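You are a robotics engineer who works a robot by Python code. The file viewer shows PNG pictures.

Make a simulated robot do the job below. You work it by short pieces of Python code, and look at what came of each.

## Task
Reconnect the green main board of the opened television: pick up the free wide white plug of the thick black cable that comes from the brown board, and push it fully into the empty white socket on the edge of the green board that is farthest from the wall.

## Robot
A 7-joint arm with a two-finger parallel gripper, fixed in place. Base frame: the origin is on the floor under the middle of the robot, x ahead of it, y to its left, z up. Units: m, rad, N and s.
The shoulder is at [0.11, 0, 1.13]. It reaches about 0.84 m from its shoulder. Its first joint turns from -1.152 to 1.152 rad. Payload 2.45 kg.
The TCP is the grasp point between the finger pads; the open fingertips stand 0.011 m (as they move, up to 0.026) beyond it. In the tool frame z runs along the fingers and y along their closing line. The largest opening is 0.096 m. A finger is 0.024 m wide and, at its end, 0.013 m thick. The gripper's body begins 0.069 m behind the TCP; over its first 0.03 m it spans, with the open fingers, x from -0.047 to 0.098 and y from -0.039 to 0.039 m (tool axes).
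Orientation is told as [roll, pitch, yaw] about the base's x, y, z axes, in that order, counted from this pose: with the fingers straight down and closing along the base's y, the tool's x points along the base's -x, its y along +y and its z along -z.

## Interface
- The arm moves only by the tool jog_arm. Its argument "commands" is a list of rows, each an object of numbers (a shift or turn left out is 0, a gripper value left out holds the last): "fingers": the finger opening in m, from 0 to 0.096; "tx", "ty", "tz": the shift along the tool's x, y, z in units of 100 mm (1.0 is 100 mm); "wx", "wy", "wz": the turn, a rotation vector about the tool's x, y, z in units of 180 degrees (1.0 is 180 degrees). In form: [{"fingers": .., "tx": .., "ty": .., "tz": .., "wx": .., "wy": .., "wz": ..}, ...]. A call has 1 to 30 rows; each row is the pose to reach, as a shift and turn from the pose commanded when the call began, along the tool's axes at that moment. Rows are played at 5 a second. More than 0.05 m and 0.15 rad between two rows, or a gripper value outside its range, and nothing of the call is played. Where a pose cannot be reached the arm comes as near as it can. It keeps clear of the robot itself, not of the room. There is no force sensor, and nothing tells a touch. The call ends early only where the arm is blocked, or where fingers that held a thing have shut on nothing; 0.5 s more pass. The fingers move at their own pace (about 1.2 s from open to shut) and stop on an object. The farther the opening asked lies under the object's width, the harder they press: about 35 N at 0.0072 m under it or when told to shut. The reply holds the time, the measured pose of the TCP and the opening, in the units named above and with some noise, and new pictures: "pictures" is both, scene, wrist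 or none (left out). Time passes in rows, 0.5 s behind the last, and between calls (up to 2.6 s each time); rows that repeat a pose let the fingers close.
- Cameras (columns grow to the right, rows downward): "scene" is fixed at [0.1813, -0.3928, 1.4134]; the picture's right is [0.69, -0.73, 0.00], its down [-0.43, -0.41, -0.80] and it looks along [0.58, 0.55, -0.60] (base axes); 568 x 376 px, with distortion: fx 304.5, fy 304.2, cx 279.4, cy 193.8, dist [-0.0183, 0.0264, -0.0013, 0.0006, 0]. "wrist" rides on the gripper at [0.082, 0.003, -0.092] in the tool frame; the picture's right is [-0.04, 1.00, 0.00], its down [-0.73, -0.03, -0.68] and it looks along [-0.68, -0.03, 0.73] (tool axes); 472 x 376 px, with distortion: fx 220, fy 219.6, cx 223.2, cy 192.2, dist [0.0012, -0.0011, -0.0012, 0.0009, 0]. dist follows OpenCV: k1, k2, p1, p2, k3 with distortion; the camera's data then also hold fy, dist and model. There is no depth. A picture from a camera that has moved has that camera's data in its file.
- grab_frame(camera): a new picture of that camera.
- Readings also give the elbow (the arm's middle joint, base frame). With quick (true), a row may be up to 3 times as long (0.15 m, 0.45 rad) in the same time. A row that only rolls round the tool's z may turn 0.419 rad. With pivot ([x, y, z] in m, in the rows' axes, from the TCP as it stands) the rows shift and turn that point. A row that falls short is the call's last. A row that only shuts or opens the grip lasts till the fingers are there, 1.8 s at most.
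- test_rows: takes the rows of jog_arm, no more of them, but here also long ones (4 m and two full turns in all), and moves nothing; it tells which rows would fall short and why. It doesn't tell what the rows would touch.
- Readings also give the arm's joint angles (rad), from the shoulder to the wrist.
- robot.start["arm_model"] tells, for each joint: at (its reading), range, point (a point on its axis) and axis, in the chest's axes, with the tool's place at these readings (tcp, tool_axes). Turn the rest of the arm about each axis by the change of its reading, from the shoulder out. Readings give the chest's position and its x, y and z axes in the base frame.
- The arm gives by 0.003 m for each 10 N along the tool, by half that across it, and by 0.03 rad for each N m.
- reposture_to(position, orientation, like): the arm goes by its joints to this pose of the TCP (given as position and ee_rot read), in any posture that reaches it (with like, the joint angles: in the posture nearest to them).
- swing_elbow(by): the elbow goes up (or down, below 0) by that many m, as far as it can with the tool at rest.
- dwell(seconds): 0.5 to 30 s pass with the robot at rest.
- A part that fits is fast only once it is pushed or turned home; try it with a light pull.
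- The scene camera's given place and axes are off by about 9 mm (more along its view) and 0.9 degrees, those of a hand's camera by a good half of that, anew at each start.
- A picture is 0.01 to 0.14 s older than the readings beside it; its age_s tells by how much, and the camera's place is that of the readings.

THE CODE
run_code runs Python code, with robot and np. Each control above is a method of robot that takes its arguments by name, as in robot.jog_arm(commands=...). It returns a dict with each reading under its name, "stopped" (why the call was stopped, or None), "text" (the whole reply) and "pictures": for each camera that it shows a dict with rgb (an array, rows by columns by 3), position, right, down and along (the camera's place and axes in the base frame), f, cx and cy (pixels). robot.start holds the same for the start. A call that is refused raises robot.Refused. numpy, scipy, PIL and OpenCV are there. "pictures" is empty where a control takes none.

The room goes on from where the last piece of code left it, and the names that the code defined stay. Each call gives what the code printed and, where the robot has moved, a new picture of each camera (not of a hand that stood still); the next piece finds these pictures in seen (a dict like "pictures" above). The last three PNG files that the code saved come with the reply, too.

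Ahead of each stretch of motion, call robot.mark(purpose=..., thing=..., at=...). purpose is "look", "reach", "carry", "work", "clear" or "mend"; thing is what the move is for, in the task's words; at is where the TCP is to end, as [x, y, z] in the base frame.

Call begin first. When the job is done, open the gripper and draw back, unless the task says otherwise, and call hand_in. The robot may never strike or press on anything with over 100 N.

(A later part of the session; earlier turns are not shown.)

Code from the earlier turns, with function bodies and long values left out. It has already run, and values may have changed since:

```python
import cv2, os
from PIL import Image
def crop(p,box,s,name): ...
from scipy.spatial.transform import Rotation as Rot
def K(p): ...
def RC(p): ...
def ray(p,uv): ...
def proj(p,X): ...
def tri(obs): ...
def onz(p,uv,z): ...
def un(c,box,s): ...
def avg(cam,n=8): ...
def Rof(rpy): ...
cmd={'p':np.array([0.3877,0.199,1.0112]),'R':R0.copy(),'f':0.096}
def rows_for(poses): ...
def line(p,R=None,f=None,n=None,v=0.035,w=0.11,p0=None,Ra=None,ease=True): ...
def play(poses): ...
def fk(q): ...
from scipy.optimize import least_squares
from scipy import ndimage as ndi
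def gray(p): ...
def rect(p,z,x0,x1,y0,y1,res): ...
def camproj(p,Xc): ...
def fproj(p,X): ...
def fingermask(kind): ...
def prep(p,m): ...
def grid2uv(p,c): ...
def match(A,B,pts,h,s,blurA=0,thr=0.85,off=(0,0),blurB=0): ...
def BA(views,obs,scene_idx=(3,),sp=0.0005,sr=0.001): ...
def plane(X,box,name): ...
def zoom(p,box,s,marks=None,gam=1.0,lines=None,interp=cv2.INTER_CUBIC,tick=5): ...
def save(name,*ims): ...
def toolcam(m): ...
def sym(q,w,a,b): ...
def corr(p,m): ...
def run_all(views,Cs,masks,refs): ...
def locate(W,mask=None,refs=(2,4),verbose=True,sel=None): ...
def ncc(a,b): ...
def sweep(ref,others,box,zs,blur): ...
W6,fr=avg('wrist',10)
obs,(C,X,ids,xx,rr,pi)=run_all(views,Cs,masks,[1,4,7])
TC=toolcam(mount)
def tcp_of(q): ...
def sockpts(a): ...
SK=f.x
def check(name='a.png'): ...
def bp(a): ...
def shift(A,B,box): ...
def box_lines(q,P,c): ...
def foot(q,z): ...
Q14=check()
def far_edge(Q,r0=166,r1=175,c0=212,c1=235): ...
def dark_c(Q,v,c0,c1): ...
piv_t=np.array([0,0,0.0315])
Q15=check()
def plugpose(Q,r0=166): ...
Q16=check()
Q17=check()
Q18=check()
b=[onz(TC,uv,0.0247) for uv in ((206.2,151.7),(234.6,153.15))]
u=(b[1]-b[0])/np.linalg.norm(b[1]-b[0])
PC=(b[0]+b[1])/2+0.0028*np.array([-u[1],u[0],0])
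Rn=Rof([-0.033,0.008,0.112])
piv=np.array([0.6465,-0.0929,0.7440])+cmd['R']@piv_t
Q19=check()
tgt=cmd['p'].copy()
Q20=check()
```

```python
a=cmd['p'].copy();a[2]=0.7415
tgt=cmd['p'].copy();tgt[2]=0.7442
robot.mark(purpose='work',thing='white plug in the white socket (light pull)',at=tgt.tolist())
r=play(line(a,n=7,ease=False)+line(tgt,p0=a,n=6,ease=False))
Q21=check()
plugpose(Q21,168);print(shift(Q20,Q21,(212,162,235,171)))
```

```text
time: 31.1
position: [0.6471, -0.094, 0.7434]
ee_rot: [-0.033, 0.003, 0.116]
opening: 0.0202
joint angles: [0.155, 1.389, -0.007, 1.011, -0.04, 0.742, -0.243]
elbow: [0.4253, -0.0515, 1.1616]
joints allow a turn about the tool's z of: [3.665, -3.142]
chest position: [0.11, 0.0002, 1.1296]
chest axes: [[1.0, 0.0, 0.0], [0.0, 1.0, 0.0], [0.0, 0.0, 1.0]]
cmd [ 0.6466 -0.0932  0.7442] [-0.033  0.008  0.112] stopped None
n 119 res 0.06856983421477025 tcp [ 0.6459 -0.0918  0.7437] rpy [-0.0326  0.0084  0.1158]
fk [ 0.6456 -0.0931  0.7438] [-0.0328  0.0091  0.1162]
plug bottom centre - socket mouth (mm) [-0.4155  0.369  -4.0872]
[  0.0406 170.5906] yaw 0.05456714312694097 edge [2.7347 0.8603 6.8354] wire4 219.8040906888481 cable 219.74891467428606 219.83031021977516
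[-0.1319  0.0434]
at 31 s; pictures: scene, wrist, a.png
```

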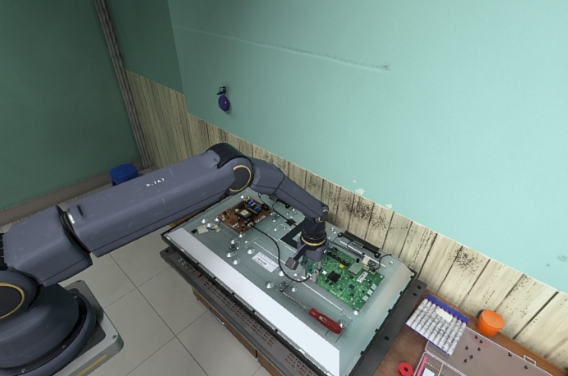

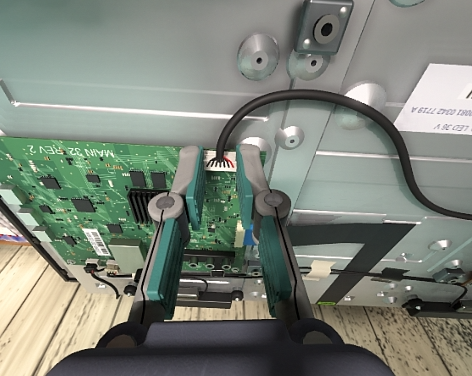

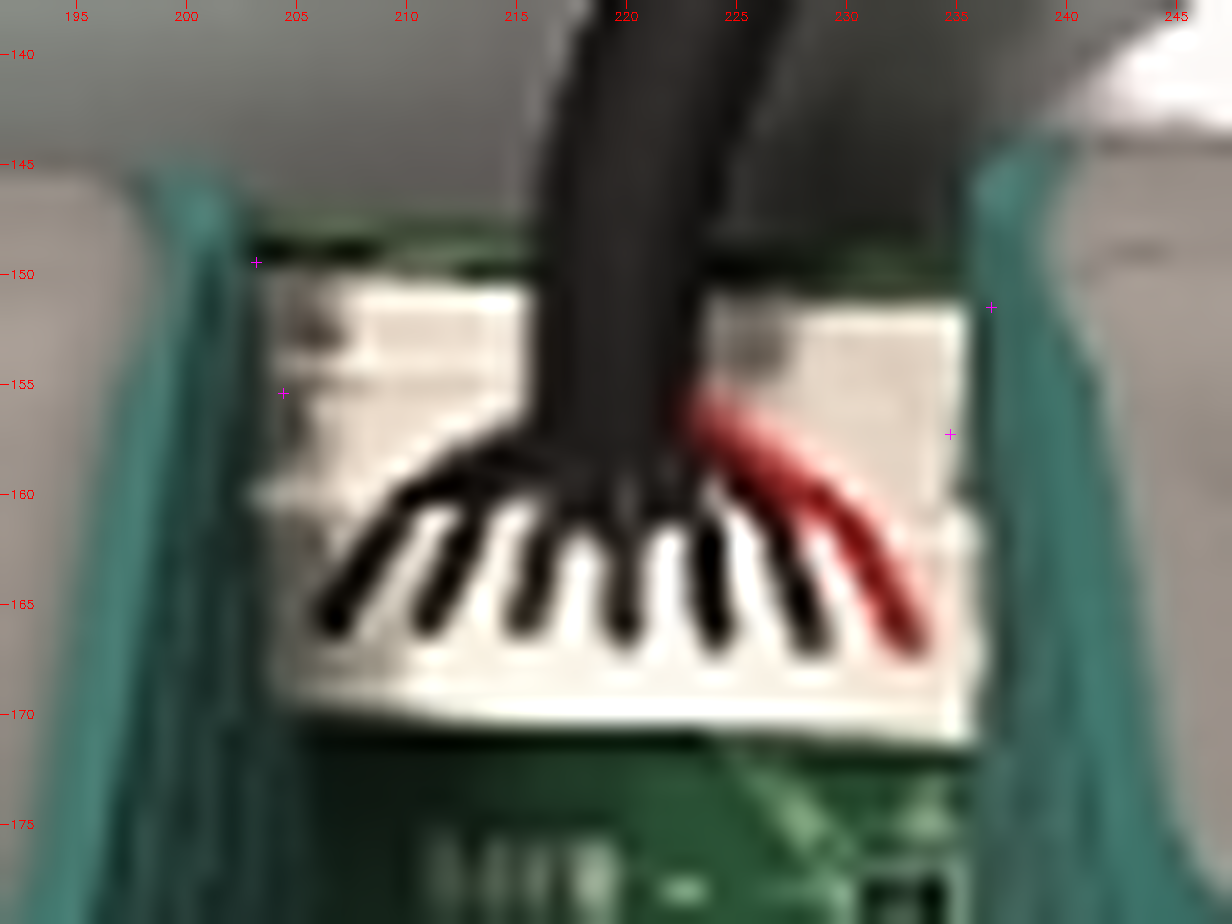

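```python
tgt=cmd['p'].copy();tgt[2]=0.7472;tgt[0]+=0.0002
robot.mark(purpose='work',thing='white plug in the white socket (light pull)',at=tgt.tolist())
r=play(line(tgt,n=4,ease=False))
Q22=check()
plugpose(Q22,168);print(shift(Q20,Q22,(212,162,235,171)))
print({k:v for k,v in r.items() if k not in('pictures','text')})
```

```text
time: 31.9
position: [0.6468, -0.0934, 0.7467]
ee_rot: [-0.031, 0.01, 0.116]
opening: 0.0202
joint angles: [0.157, 1.386, -0.007, 1.005, -0.04, 0.754, -0.244]
elbow: [0.4271, -0.0507, 1.1613]
joints allow a turn about the tool's z of: [3.665, -3.142]
chest position: [0.11, 0.0002, 1.1296]
chest axes: [[1.0, 0.0, 0.0], [0.0, 1.0, 0.0], [0.0, 0.0, 1.0]]
cmd [ 0.6468 -0.0932  0.7472] [-0.033  0.008  0.112] stopped None
n 124 res 0.07857091208086331 tcp [ 0.6464 -0.0927  0.7465] rpy [-0.0314  0.0116  0.1154]
fk [ 0.6465 -0.0944  0.7468] [-0.0323  0.0121  0.1148]
plug bottom centre - socket mouth (mm) [ 0.0014 -0.5099 -1.3149]
[  0.0454 170.603 ] yaw 0.047472296733278 edge [5.2229 0.0488 6.8354] wire4 219.80239784280278 cable 220.03635277884428 219.90807820415966
[-0.1316  0.0265]
{'stopped': None, 'time': 31.9, 'position': [0.6468, -0.0934, 0.7467], 'ee_rot': [-0.031, 0.01, 0.116], 'opening': 0.0202, 'joint angles': [0.157, 1.386, -0.007, 1.005, -0.04, 0.754, -0.244], 'elbow': [0.4271, -0.0507, 1.1613], "joints allow a turn about the tool's z of": [3.665, -3.142], 'chest position': [0.11, 0.0002, 1.1296], 'chest axes': [[1.0, 0.0, 0.0], [0.0, 1.0, 0.0], [0.0, 0.0, 1.0]]}
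at 32 s; pictures: scene, wrist, a.png
```

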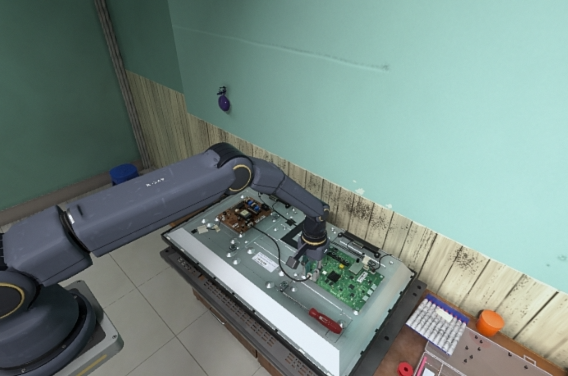

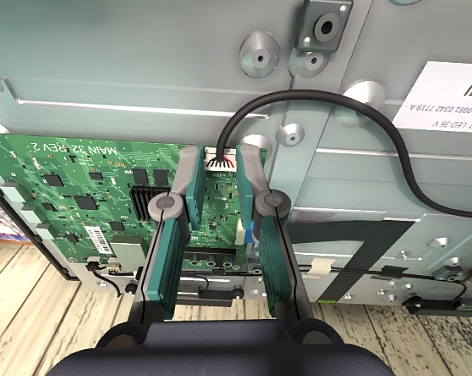

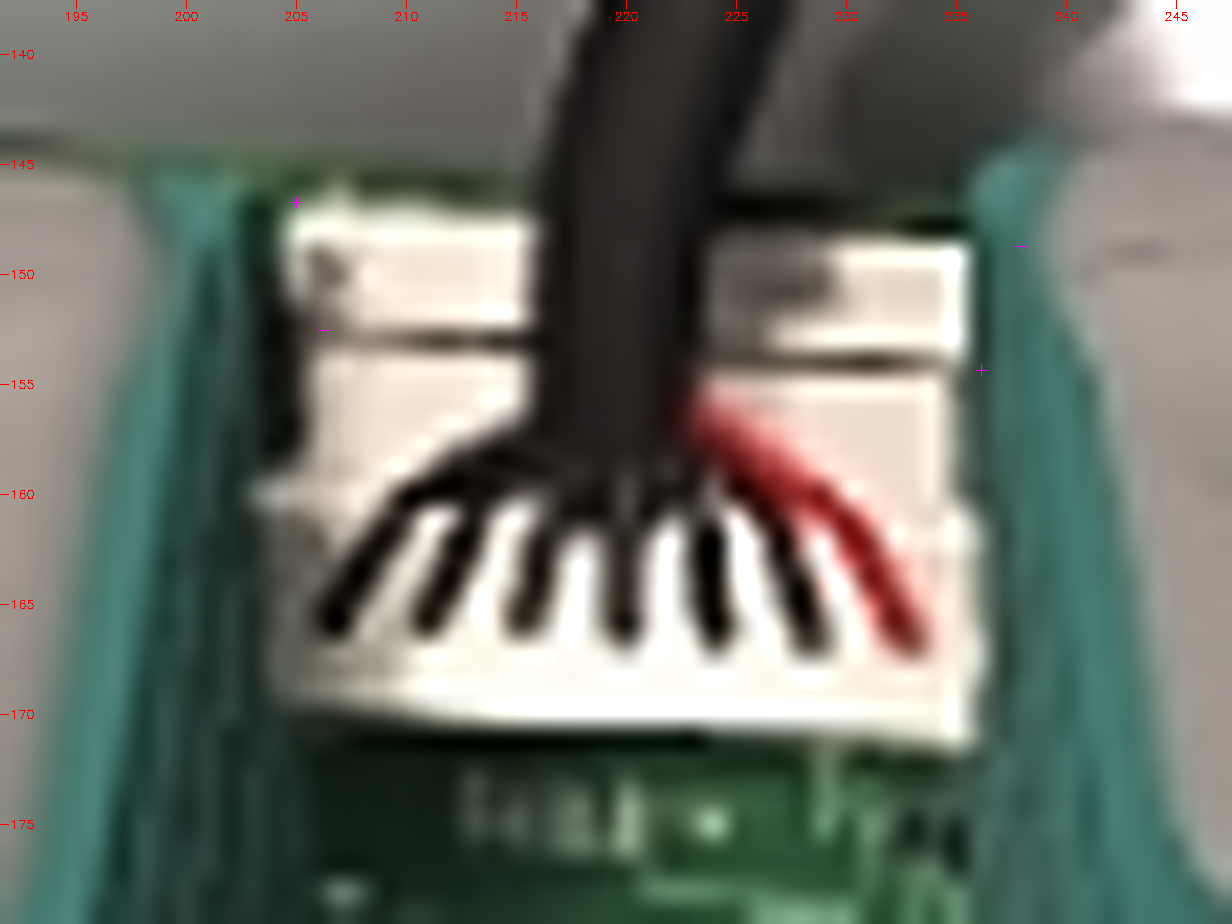

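```python
SS=6
def rays_grid(q,box):
    x0,y0,x1,y1=box
    U,V=np.meshgrid((np.arange((x1-x0)*SS)+.5)/SS-.5+x0,(np.arange((y1-y0)*SS)+.5)/SS-.5+y0)
    rng=np.random.default_rng(0);U=U+rng.uniform(-.5,.5,U.shape)/SS;V=V+rng.uniform(-.5,.5,U.shape)/SS
    n=cv2.undistortPoints(np.stack([U.ravel(),V.ravel()],1)[:,None],K(q),np.array(q['dist']))[:,0]
    return (np.c_[n,np.ones(len(n))]@RC(q).T),U.shape
def cast(o,D,boxes):
    best=np.full(len(D),np.inf);lab=np.zeros(len(D),int);iD=1/D
    for lo,hi,l in boxes:
        t1=(np.array(lo)-o)*iD;t2=(np.array(hi)-o)*iD;tn=np.minimum(t1,t2);tf=np.maximum(t1,t2).min(1);ax=tn.argmax(1);tn=tn.max(1)
        h=(tn<tf)&(tn<best);best[h]=tn[h];lab[h]=np.array(l)[ax[h]]
    return lab,best
def sock_boxes(w,d,h,t,D,pitch,pt,pw,px):
    B=[((-d/2,-w/2,-h),(-d/2+t,w/2,0),(1,2,3)),((d/2-t,-w/2,-h),(d/2,w/2,0),(4,2,3)),((-d/2+1e-3,-w/2,-h),(d/2,-w/2+t,0),(1,5,3)),((-d/2+1e-3,w/2-t,-h),(d/2,w/2,0),(1,2,3)),((-d/2+.1,-w/2+.1,-9),(d/2-.1,w/2-.1,-D),(0,0,6))]
    for i in range(8): y=(i-3.5)*pitch;B.append(((px-pw/2,y-pw/2,-D),(px+pw/2,y+pw/2,-pt),(7,7,8)))
    return B
VW=[(C[5],(35,154,82,178)),(C[4],(48,143,92,165)),(C[2],(106,141,138,158))]
RG=[rays_grid(q,b) for q,b in VW]
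def synth(a,show=False):
    out=[];ims=[]
    R=Rot.from_euler('z',a[3]/10).as_matrix()
    for (q,b),(D,sh) in zip(VW,RG):
        lab,_=cast((q['position']*1000-a[:3])@R,D@R,sock_boxes(*a[4:13]));lab=lab.reshape(sh)
        A=[]
        for l in range(9):
            m=cv2.resize(cv2.GaussianBlur((lab==l).astype(np.float32),(0,0),max(a[13],0.05)*SS),(sh[1]//SS,sh[0]//SS),interpolation=cv2.INTER_AREA)
            if l==0: wt=ndi.binary_dilation(m<0.7).ravel()
            m=m+a[14]*(m-cv2.GaussianBlur(m,(0,0),1.0));A.append(m.ravel())
        if id(q) not in WT: WT[id(q)]=wt
        wt=WT[id(q)]
        A=np.array(A).T;Y=q['rgb'][b[1]:b[3],b[0]:b[2]].reshape(-1,3)
        c=np.linalg.lstsq(np.r_[A[wt],0.1*np.eye(9)],np.r_[Y[wt],0.1*np.full((9,3),130)],rcond=None)[0]
        F=np.clip(A@c,0,255);out.append((F-Y)[wt].ravel())
        if show: print(c.mean(1).round());ims.append(np.hstack([cv2.resize(np.clip(z.reshape(sh[0]//SS,-1,3),0,255).astype(np.uint8),(752,384),interpolation=cv2.INTER_NEAREST) for z in (Y,F)]))
    if show: Image.fromarray(np.vstack(ims)).save('a.png')
    return np.concatenate(out)
WT={}
def gn(fun,a,step,fix=(),its=10):
    a=np.array(a,float);fr=[i for i in range(len(a)) if i not in fix]
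    for it in range(its):
        r=fun(a);J=np.stack([(fun(a+step*np.eye(len(a))[i])-fun(a-step*np.eye(len(a))[i]))/(2*step) for i in fr],1)
        d=np.linalg.solve(J.T@J+np.eye(len(fr))*2e3,-J.T@r);a[fr]+=np.clip(d,-.4,.4)
    return a,np.std(fun(a))
for D0 in (3.0,4.3):
    a,e=gn(synth,[641.87,-93.39,723.16,0.31,20.6,8.0,4.7,1.0,D0,2.0,0.8,0.6,0,0.2,0.6],0.06,its=8);print(a,e)
SA_=a
synth(a,True);
```

```text
[641.9394 -93.5705 722.9954   0.3373  21.0926   8.099    4.8964   1.1097   3.6451   1.993    0.6942   0.5646  -0.0703   0.3281   0.2431] 14.6541574318441
[641.9782 -93.625  722.9304   0.338   21.1049   8.106    4.8888   1.1107   3.6702   1.9959   0.6879   0.5693  -0.0642   0.3256   0.2343] 14.606180756391497
[ 83. 249.  96. 251. 230. 134. 220.  88. 122.]
[ 86. 248.  91. 253. 227. 137. 205.  83. 117.]
[ 81. 249.  99. 258. 222. 135. 224.  93. 113.]
at 32 s; pictures: a.png
```

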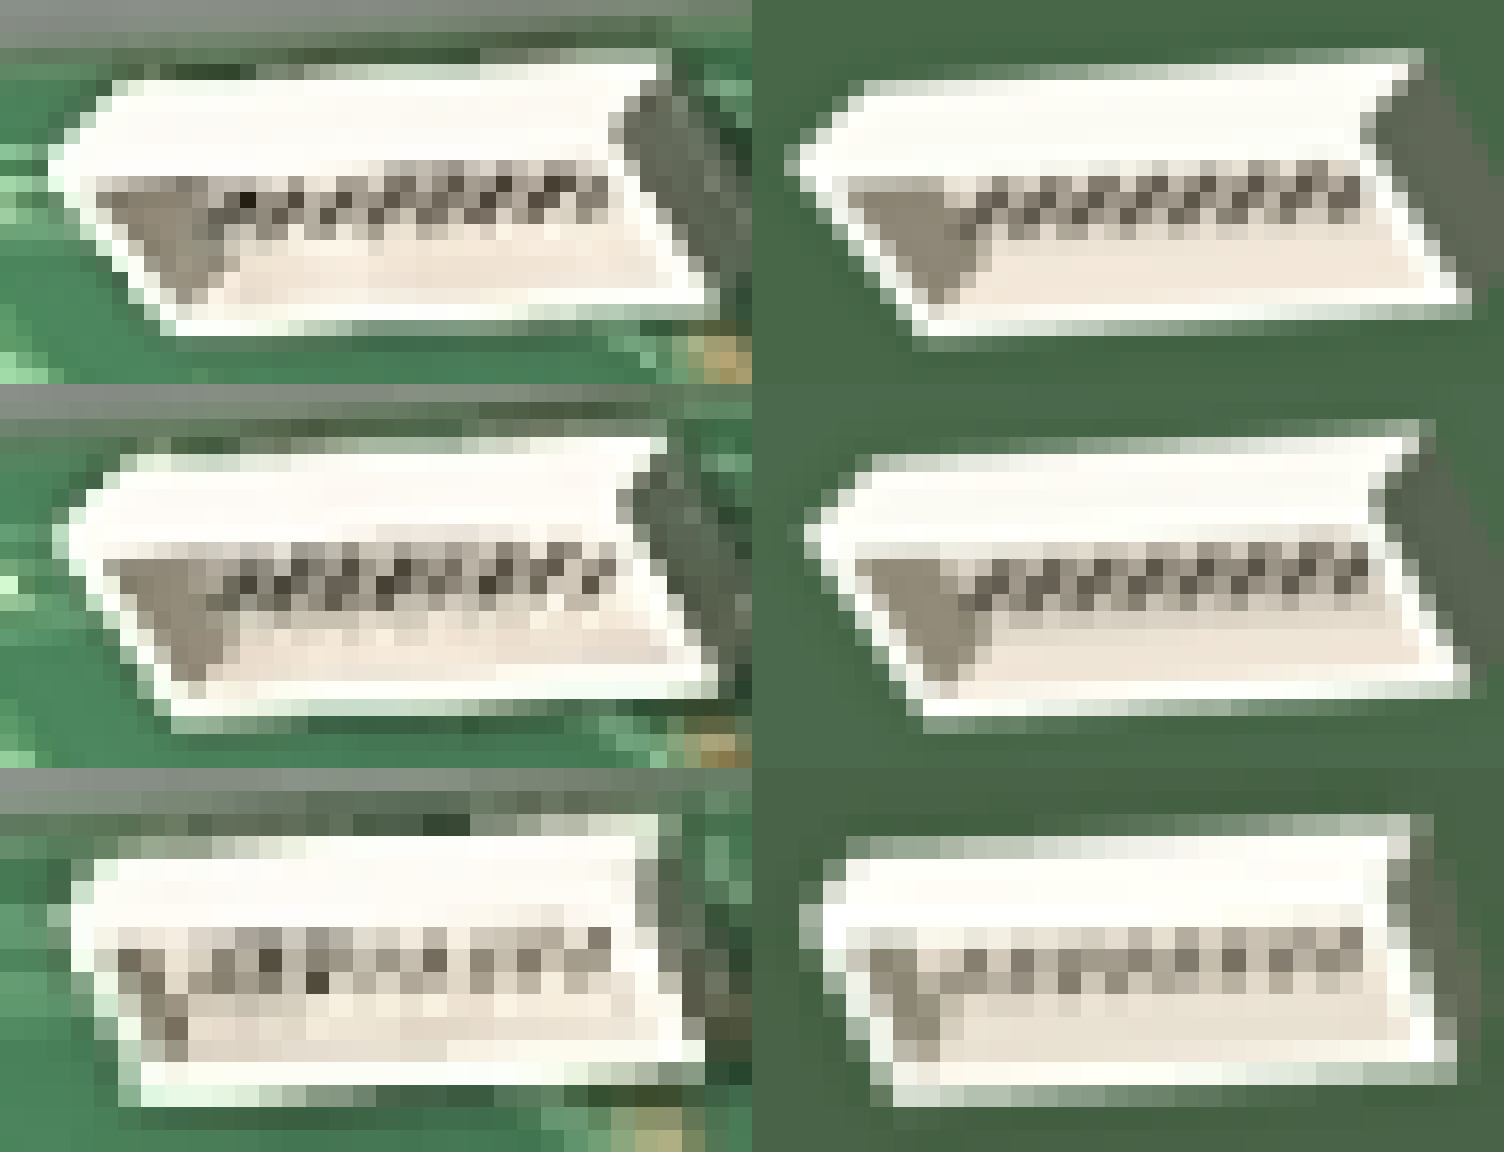

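```python
SK[:3]=[0.64196,-0.0936,0.72296];PC=np.array([0.0043,0.0001,0.02295])
Rn=Rof([-0.033,0.008,0.105])
up=np.array([0.6468,-0.0932,0.780]);tgt=np.array([0.6468,-0.0932,0.7485])
robot.mark(purpose='mend',thing='white plug (lift it clear and bring it back to the socket)',at=tgt.tolist())
r=play(line(up,R=Rn,n=5)+line(tgt,p0=up,Ra=Rn,n=6))
Q23=check()
plugpose(Q23,168);print(shift(Q20,Q23,(212,162,235,171)))
```

```text
time: 33.4
position: [0.6464, -0.0937, 0.7765]
ee_rot: [-0.035, 0.007, 0.105]
opening: 0.0
joint angles: [0.155, 1.304, -0.007, 1.073, -0.038, 0.766, -0.236]
elbow: [0.4272, -0.0511, 1.1866]
joints allow a turn about the tool's z of: [3.665, -3.142]
chest position: [0.11, 0.0002, 1.1296]
chest axes: [[1.0, 0.0, 0.0], [0.0, 1.0, 0.0], [0.0, 0.0, 1.0]]
stopped in row 7: the held thing left the tool; the commanded pose is now the measured one
cmd [ 0.6468 -0.0932  0.7485] [-0.033  0.008  0.105] stopped stopped in row 7: the held thing left the tool; the commanded pose is now the measured one
n 118 res 0.0710916435239568 tcp [ 0.6461 -0.0925  0.7761] rpy [-0.0319  0.0091  0.1069]
fk [ 0.6462 -0.0931  0.7762] [-0.0318  0.0096  0.1065]
plug bottom centre - socket mouth (mm) [-0.2624  0.0016 30.2789]
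[  0.278  169.9537] yaw -0.237721854794821 edge [26.1873  1.1345  7.04  ] wire4 218.92086282900948 cable 219.0019467397673 219.0104275547998
[ -0.5781 -30.2741]
at 33 s; pictures: scene, wrist, a.png
```

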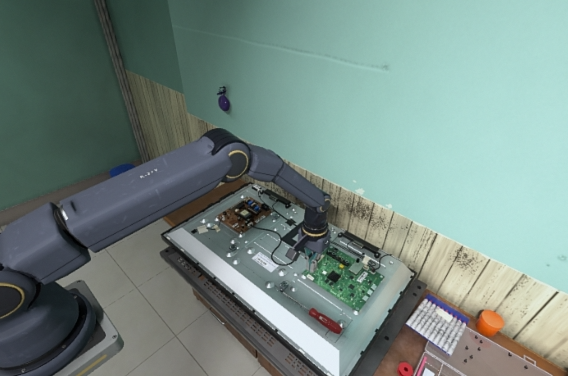

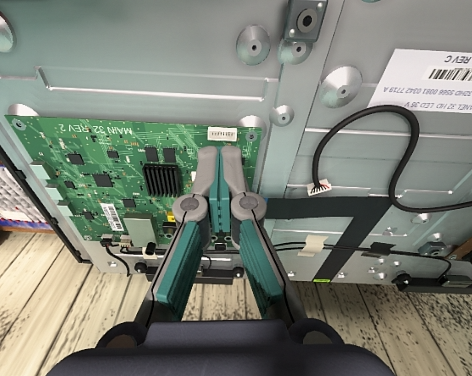

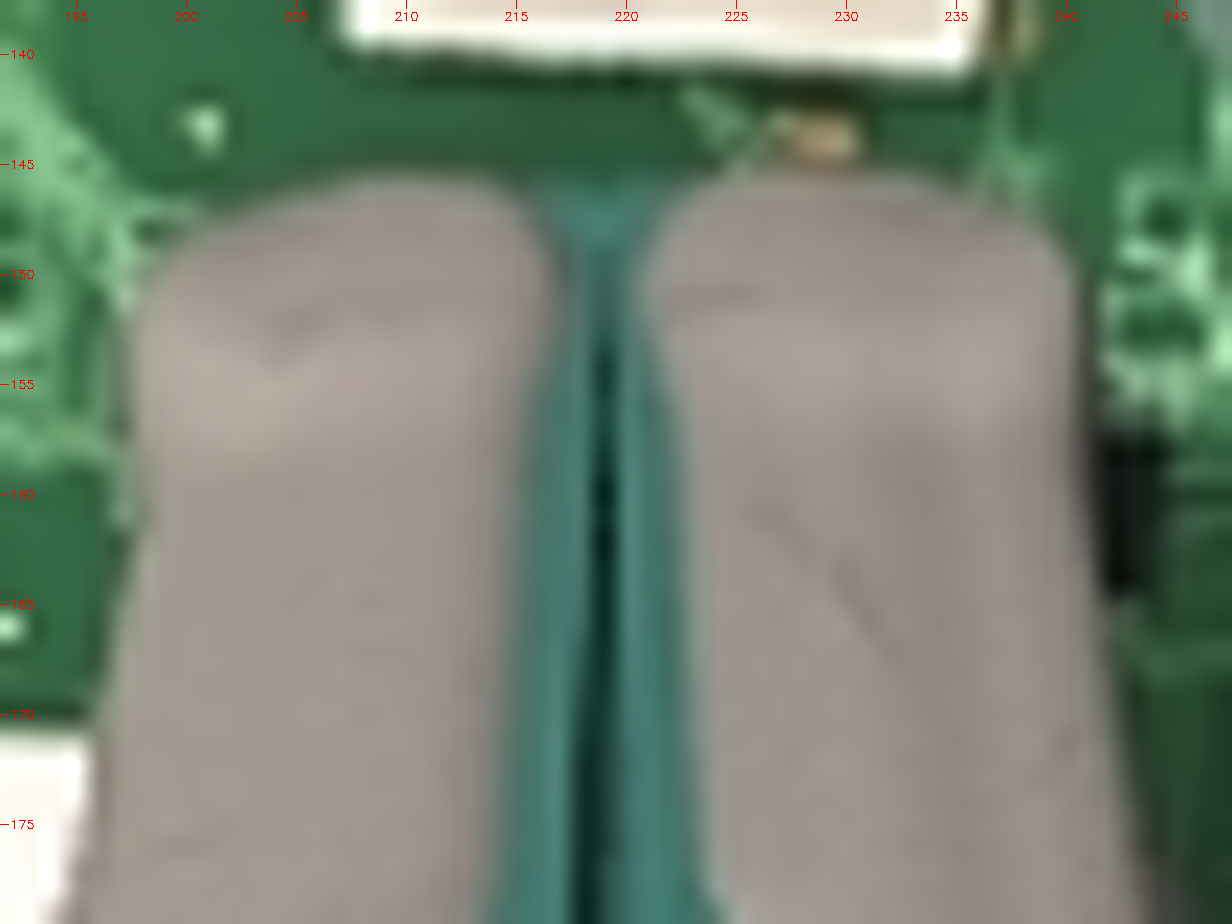

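```python
cmd['p']=np.array([0.6463,-0.0934,0.7763]);cmd['R']=Rof([-0.0325,0.0085,0.1062]);cmd['f']=0
S23,_=avg('scene',12);CS=dict(C[3]);CS['rgb']=S23['rgb']
save('a.png',zoom(Q23,(295,165,345,205),22))
save('b.png',zoom(CS,(265,232,315,272),22))
Image.fromarray(np.hstack([np.clip(rect(p,0.718,0.58,0.76,-0.08,0.10,0.00025)[0],0,255).astype(np.uint8) for p in (CS,Q23)])).save('c.png')
```

```text
at 33 s; pictures: a.png, b.png, c.png
```

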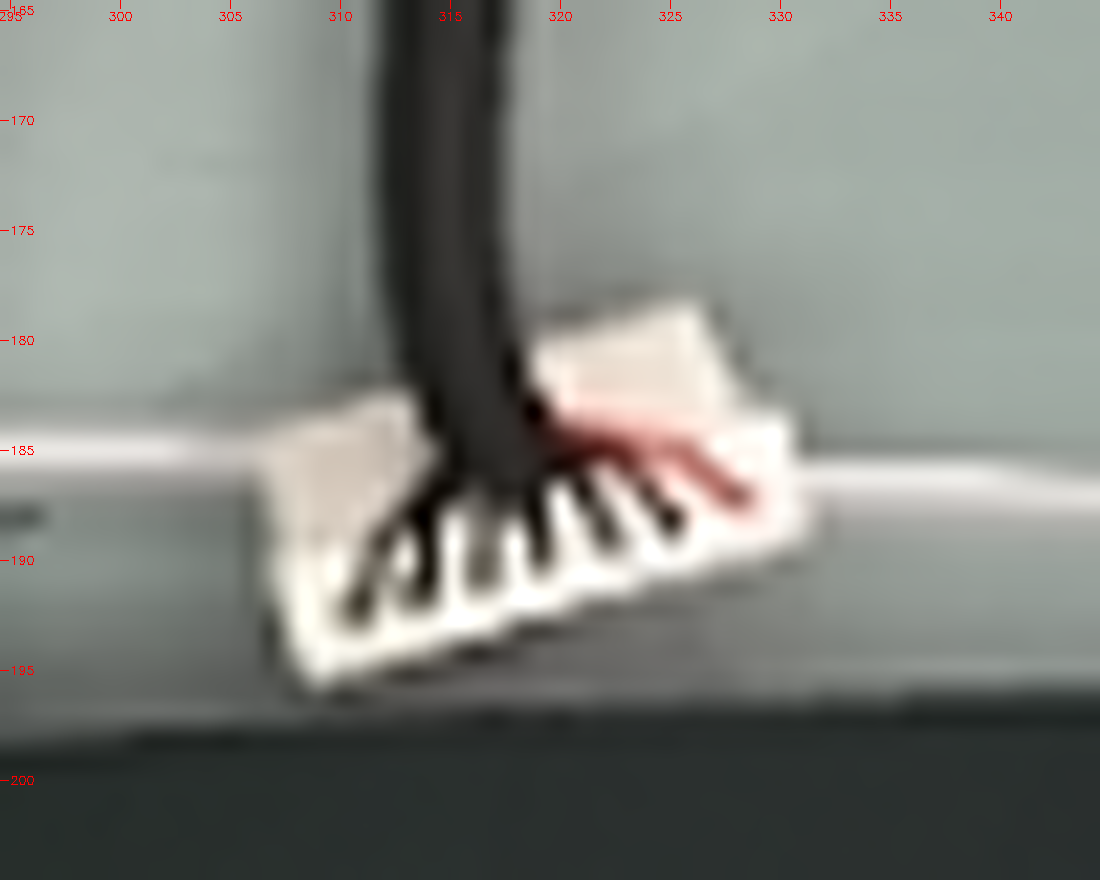

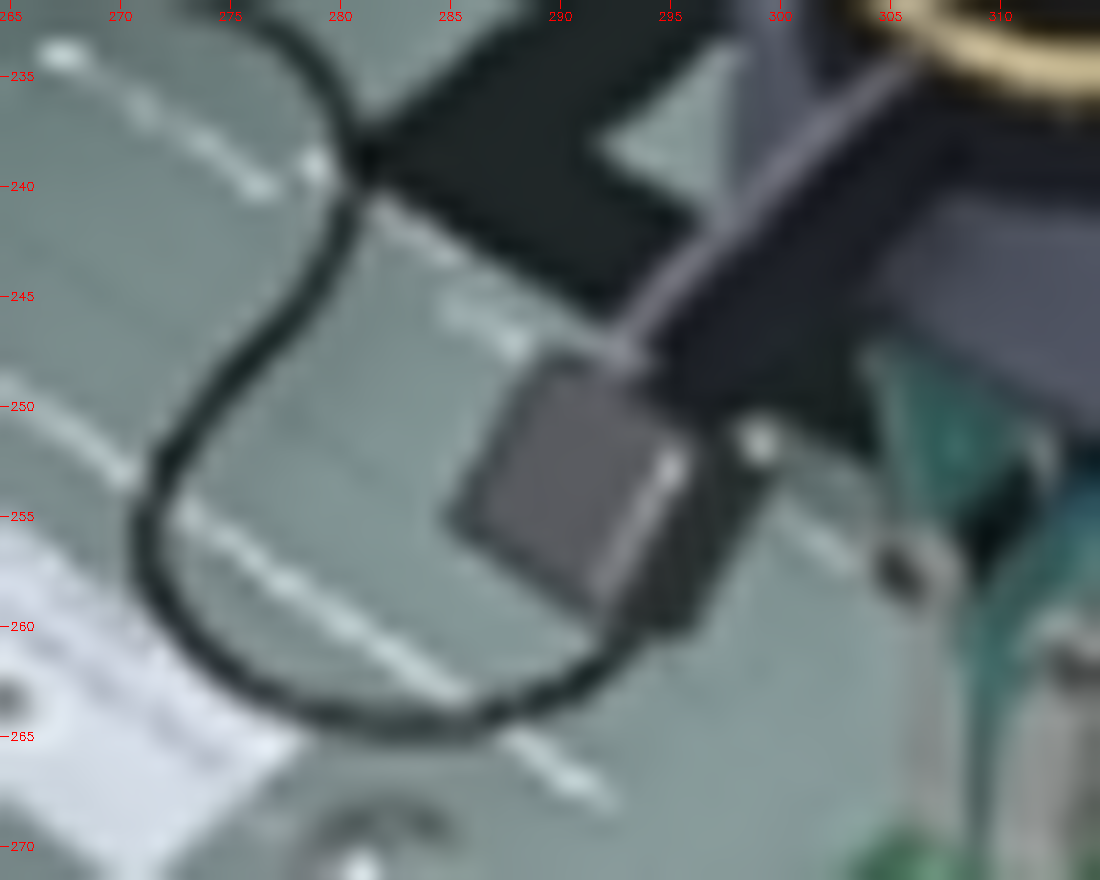

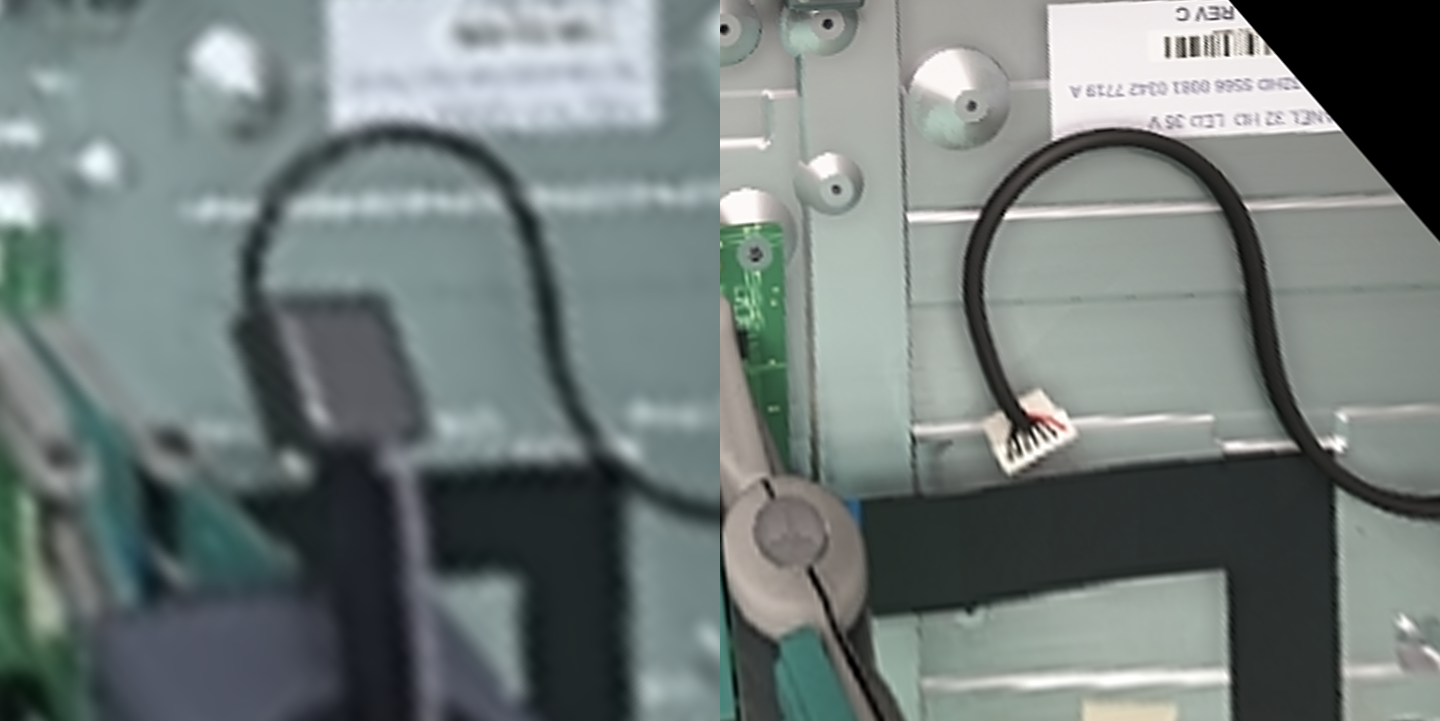

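```python
PM=dict(bNL=(-.00255,-.0089,0),bNR=(-.00255,.0089,0),FL=(.00335,-.00985,.0097),FR=(.00335,.00985,.0097),w1=(0,-.00765,.0097),w7=(0,.00765,.0097),w4=(0,0,.0097),fNL=(-.00335,-.00985,.0085),fNR=(-.00335,.00985,.0085))
def fitplug(obsl,a0,zprior=0.7102,tiltw=3,zw=500):
    def P(a,k): return Rot.from_euler('xyz',a[3:]).apply(PM[k])+a[:3]
    f=least_squares(lambda a:np.r_[np.concatenate([fproj(q,P(a,k))-uv for q,o in obsl for k,uv in o.items()]),(a[2]-zprior)*zw,a[3:5]*tiltw],a0,x_scale=1e-3)
    print(f.x,np.std(f.fun));return f.x
o23=dict(bNL=(306.0,184.8),bNR=(326.2,178.0),FL=(308.7,196.0),FR=(331.8,188.6),fNR=(330.2,183.1),w1=(310.6,192.3),w7=(328.3,187.2))
a=fitplug([(Q23,o23)],[0.688,0,0.7102,0,0,0.5])
a=fitplug([(Q23,o23)],[0.688,0,0.7102,0,0,0.5],tiltw=100)
# near edge of the flat cable from two views
def edge_x(p,y,z):
    xs=np.arange(0.686,0.725,0.0001);uv=fproj(p,np.c_[xs,np.full(len(xs),y),np.full(len(xs),z)]);g=ndi.map_coordinates(gray(p),[uv[:,1],uv[:,0]],order=1)
    return xs[np.argmax(g<g.min()+30)]
for y in (-0.03,-0.02,-0.01,0.02):
    print(y,[(z,[round(edge_x(p,y,z),4) for p in (C[1],C[2],Q23,C[3],C[7])]) for z in (0.712,0.716,0.72)])
save('a.png',zoom(Q23,(200,120,245,148),26,gam=2))
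```

```text
[ 0.6892 -0.0018  0.7104  0.0153 -0.0375  0.5476] 0.22687586897875744
[ 0.6891 -0.0019  0.7104  0.0002 -0.0002  0.5367] 0.2401827926407455
-0.03 [(0.712, [np.float64(0.7097), np.float64(0.7095), np.float64(0.7089), np.float64(0.7098), np.float64(0.7108)]), (0.716, [np.float64(0.7062), np.float64(0.7058), np.float64(0.7016), np.float64(0.7064), np.float64(0.705)]), (0.72, [np.float64(0.7026), np.float64(0.702), np.float64(0.7014), np.float64(0.7037), np.float64(0.7016)])]
-0.02 [(0.712, [np.float64(0.7085), np.float64(0.7088), np.float64(0.7087), np.float64(0.7084), np.float64(0.707)]), (0.716, [np.float64(0.705), np.float64(0.7052), np.float64(0.705), np.float64(0.7064), np.float64(0.7034)]), (0.72, [np.float64(0.7016), np.float64(0.7014), np.float64(0.7012), np.float64(0.703), np.float64(0.6994)])]
-0.01 [(0.712, [np.float64(0.707), np.float64(0.7066), np.float64(0.707), np.float64(0.7084), np.float64(0.7078)]), (0.716, [np.float64(0.7035), np.float64(0.7029), np.float64(0.7031), np.float64(0.7049), np.float64(0.7034)]), (0.72, [np.float64(0.7), np.float64(0.6992), np.float64(0.6991), np.float64(0.702), np.float64(0.6983)])]
0.02 [(0.712, [np.float64(0.7028), np.float64(0.7025), np.float64(0.7025), np.float64(0.7042), np.float64(0.7029)]), (0.716, [np.float64(0.6993), np.float64(0.6989), np.float64(0.6986), np.float64(0.7006), np.float64(0.6981)]), (0.72, [np.float64(0.696), np.float64(0.6952), np.float64(0.6948), np.float64(0.698), np.float64(0.6936)])]
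at 33 s; pictures: a.png
```

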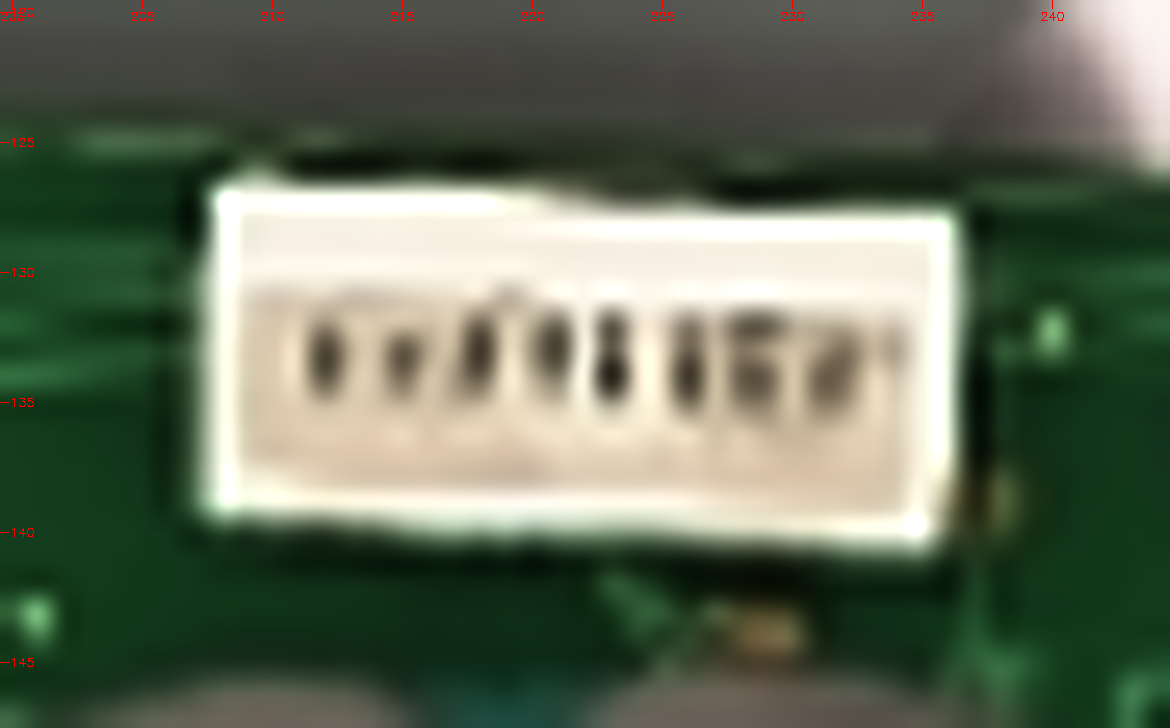

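```python
tgt=np.array([0.6912,-0.0038,0.748]);Rn=Rof([0,0,0.54])
robot.mark(purpose='mend',thing='free wide white plug (pick it up again)',at=tgt.tolist())
p0=cmd['p'].copy();c1=np.array([tgt[0],tgt[1],0.785]);n=10
Rs=line(tgt,R=Rn,n=8);poses=[]
for i in range(1,n+1):
    s=i/n;s=0.4*s+0.6*(3*s*s-2*s**3)
    poses.append(((1-s)**2*p0+2*s*(1-s)*c1+s*s*tgt,Rs[min(i-1,7)][1],0.027))
r=play(poses)
W24,_=avg('wrist',10)
Q24=locate(W24,refs=(2,4,7));print(fk(r['joint angles']))
save('a.png',zoom(Q24,(190,130,250,172),20))
S24,_=avg('scene',12);CS['rgb']=S24['rgb'];save('b.png',zoom(CS,(275,232,320,272),20))
```

```text
time: 35.9
position: [0.6914, -0.0034, 0.7461]
ee_rot: [0.002, 0.004, 0.538]
opening: 0.0266
joint angles: [0.037, 1.539, 0.094, 0.651, -0.115, 0.96, -0.504]
elbow: [0.4341, -0.0099, 1.1116]
joints allow a turn about the tool's z of: [3.84, -2.618]
chest position: [0.11, 0.0002, 1.1296]
chest axes: [[1.0, 0.0, 0.0], [0.0, 1.0, 0.0], [0.0, 0.0, 1.0]]
cmd [ 0.6912 -0.0038  0.748 ] [0.   0.   0.54] stopped None
n 59 res 0.09630836455781377 tcp [ 0.6892 -0.0011  0.7462] rpy [0.0024 0.0023 0.5371]
(array([ 0.6907, -0.0041,  0.7466]), array([0.0024, 0.0044, 0.5367]))
at 36 s; pictures: scene, wrist, a.png, b.png
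```

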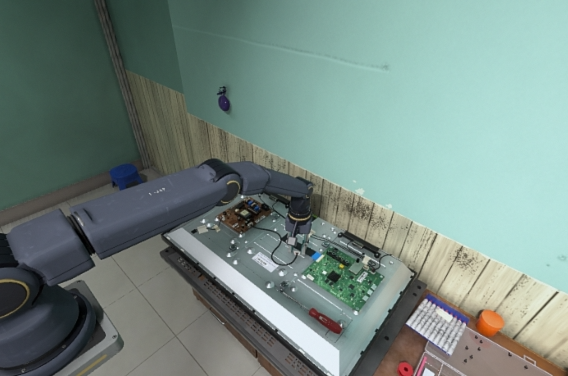

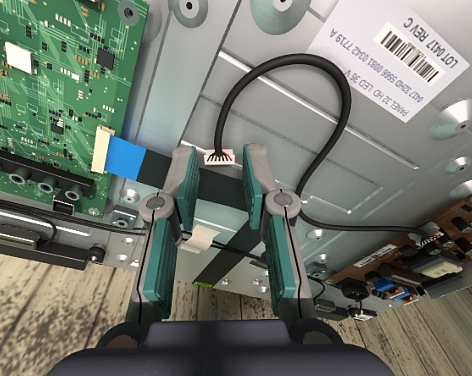

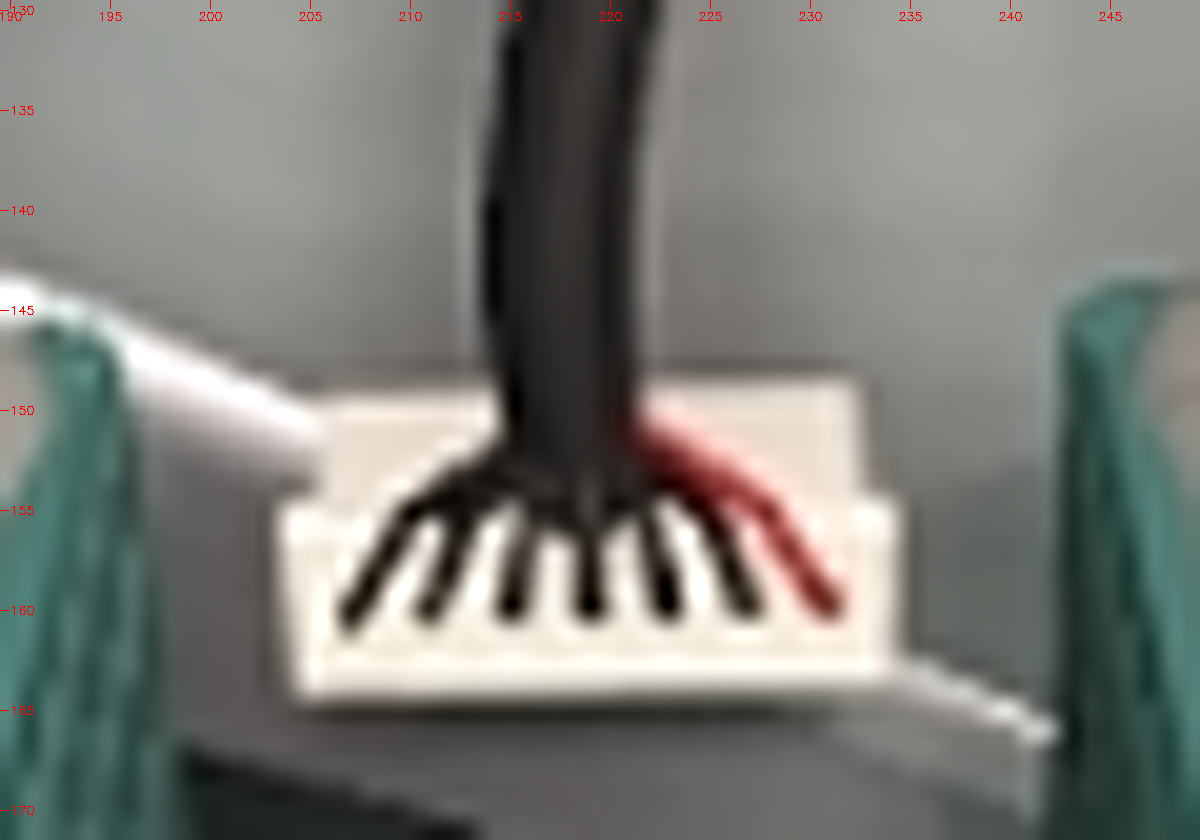

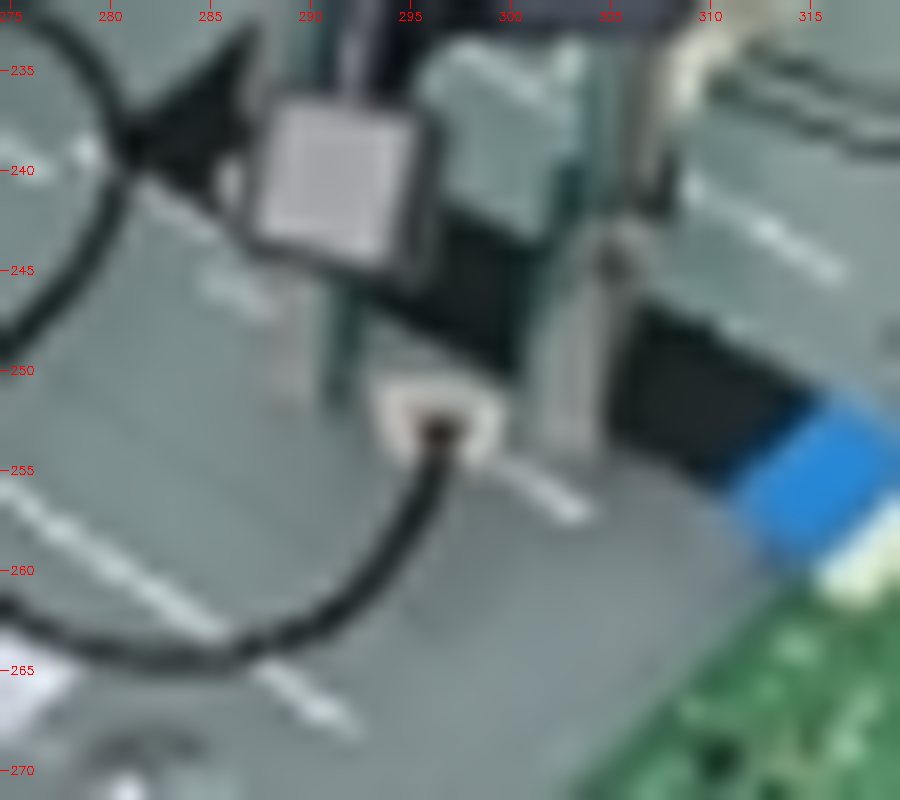

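```python
o24=dict(bNL=(205.2,149.3),bNR=(232.4,148.3),FL=(204.2,164.8),FR=(234.3,163.9),fNR=(234.6,154.0),fNL=(203.2,154.6),w1=(207.0,160.4),w7=(230.9,159.7),w4=(219.0,160.0))
a=fitplug([(Q23,o23),(Q24,o24)],a,zw=1)
for k in o23: print(k,tri([(Q23,o23[k]),(Q24,o24[k])]))
a=fitplug([(Q24,o24)],a,zw=5000,tiltw=30)
print('plug in tool',Q24['Rt'].T@(a[:3]-Q24['tcp']))
d=np.array([np.cos(.54),np.sin(.54),0])
tgt=cmd['p']+0.0015*d;tgt[2]=0.7342
tgt+=np.array([-np.sin(.54),np.cos(.54),0])*((Q24['Rt'].T@(a[:3]-Q24['tcp']))[1]+0.0002)
print(tgt)
robot.mark(purpose='mend',thing='free wide white plug (pick it up again)',at=tgt.tolist())
r=play(line(tgt,n=3))
W25,_=avg('wrist',10)
Q25=locate(W25,refs=(2,4,7));print(fk(r['joint angles']))
print('plug in tool',Q25['Rt'].T@(a[:3]-Q25['tcp']))
save('a.png',zoom(Q25,(185,135,255,190),16))
```

```text
[ 0.6888 -0.0022  0.7111 -0.0009 -0.023   0.5343] 0.21404050736257002
bNL (array([ 0.6909, -0.0115,  0.7119]), [4.103120502162495e-05, 4.103120502155993e-05])
bNR (array([0.6819, 0.0042, 0.7111]), [3.399612875994451e-05, 3.399612876002178e-05])
FL (array([ 0.6974, -0.0088,  0.7197]), [7.782327657059777e-05, 7.78232765707685e-05])
FR (array([0.6873, 0.0087, 0.7193]), [0.00019021841263471316, 0.00019021841263487386])
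fNR (array([0.6806, 0.0045, 0.7198]), [9.207872639897486e-05, 9.207872639906114e-05])
w1 (array([ 0.6934, -0.0085,  0.7193]), [0.00018375653052920432, 0.00018375653052929815])
w7 (array([0.6854, 0.0047, 0.7198]), [9.272318169161325e-06, 9.2723181694509e-06])
[ 0.6892 -0.002   0.7102 -0.0021 -0.0026  0.5327] 0.22276207828655495
plug in tool [ 0.0004 -0.0009  0.036 ]
[ 0.6928 -0.0036  0.7342]
time: 36.8
position: [0.6923, -0.0044, 0.7338]
ee_rot: [0.002, 0.004, 0.538]
opening: 0.0266
joint angles: [0.035, 1.595, 0.094, 0.574, -0.113, 0.979, -0.51]
elbow: [0.4319, -0.01, 1.0927]
joints allow a turn about the tool's z of: [3.665, -2.618]
chest position: [0.11, 0.0002, 1.1296]
chest axes: [[1.0, 0.0, 0.0], [0.0, 1.0, 0.0], [0.0, 0.0, 1.0]]
cmd [ 0.6928 -0.0036  0.7342] [0.   0.   0.54] stopped None
n 59 res 0.1245154787284406 tcp [ 0.691  -0.0012  0.7336] rpy [0.0026 0.0017 0.5371]
(array([ 0.6926, -0.0048,  0.7339]), array([0.002 , 0.0029, 0.5364]))
plug in tool [0.0019 0.0001 0.0234]
at 37 s; pictures: scene, wrist, a.png
```

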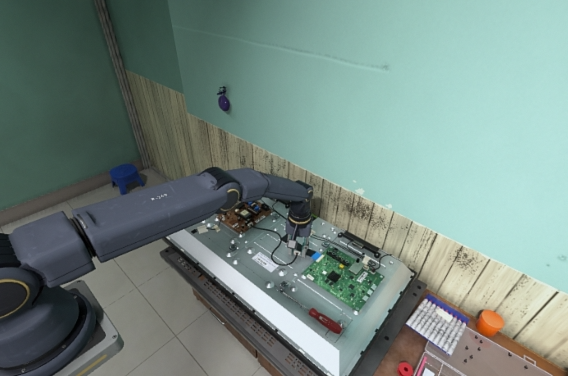

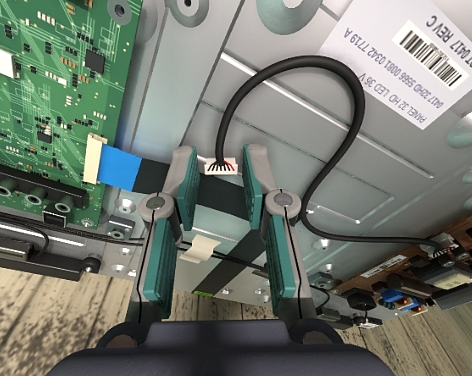

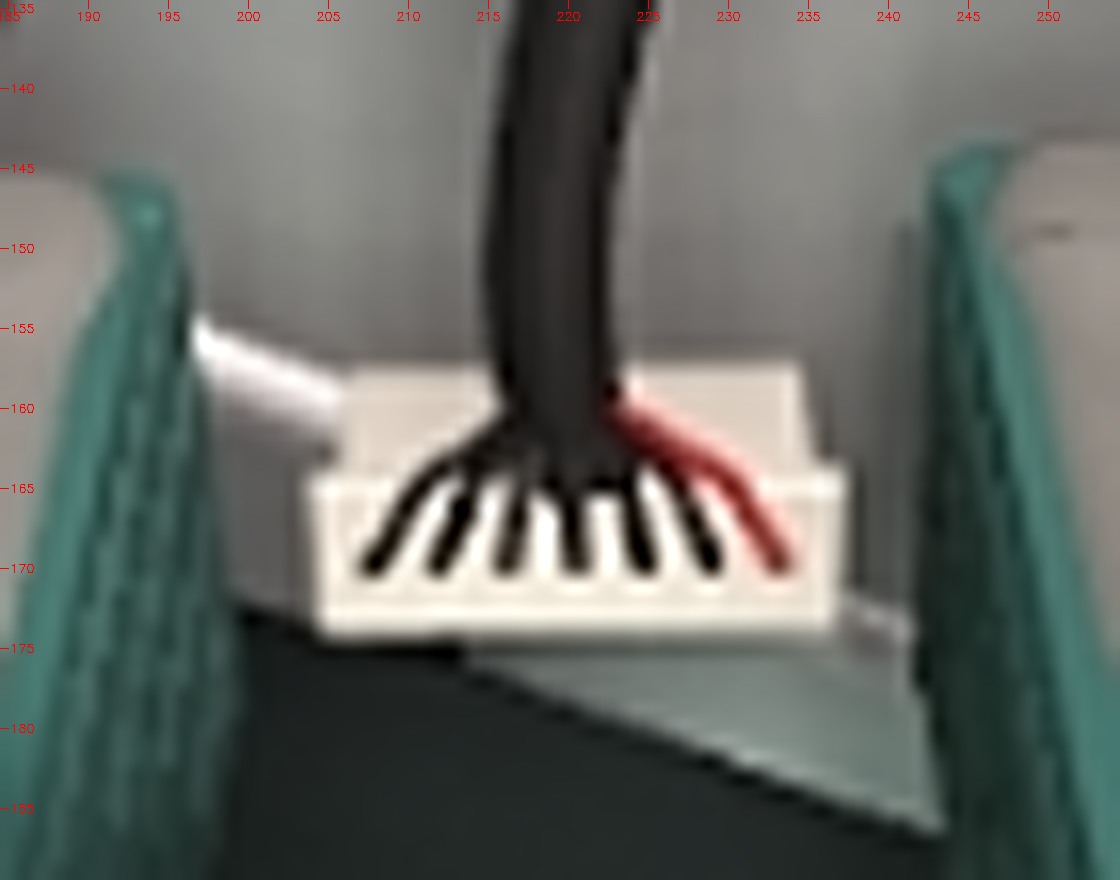

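```python
tgt=cmd['p']+np.array([-np.sin(.54),np.cos(.54),0])*0.0003+[0,0,-0.0006];Rn=Rof([0,0,0.527])
robot.mark(purpose='mend',thing='free wide white plug (pick it up again)',at=tgt.tolist())
r=play([(tgt,Rn,None),(tgt,Rn,0.0105)])
W26,_=avg('wrist',10)
Q26=locate(W26,refs=(2,4,7));print(fk(r['joint angles']))
print('plug in tool',Q26['Rt'].T@(a[:3]-Q26['tcp']))
save('a.png',zoom(Q26,(195,145,245,182),22))
```

```text
time: 37.9
position: [0.693, -0.0052, 0.7342]
ee_rot: [0.001, 0.004, 0.527]
opening: 0.0199
joint angles: [0.033, 1.597, 0.093, 0.565, -0.112, 0.983, -0.501]
elbow: [0.4337, -0.0073, 1.0934]
joints allow a turn about the tool's z of: [3.665, -2.618]
chest position: [0.11, 0.0002, 1.1296]
chest axes: [[1.0, 0.0, 0.0], [0.0, 1.0, 0.0], [0.0, 0.0, 1.0]]
cmd [ 0.6927 -0.0034  0.7336] [0.    0.    0.527] stopped None
n 57 res 0.10517153810994273 tcp [ 0.6916 -0.0015  0.7339] rpy [0.0019 0.0014 0.5283]
(array([ 0.6942, -0.0042,  0.7351]), array([0.    , 0.0006, 0.528 ]))
plug in tool [0.0023 0.0007 0.0237]
at 38 s; pictures: scene, wrist, a.png
```

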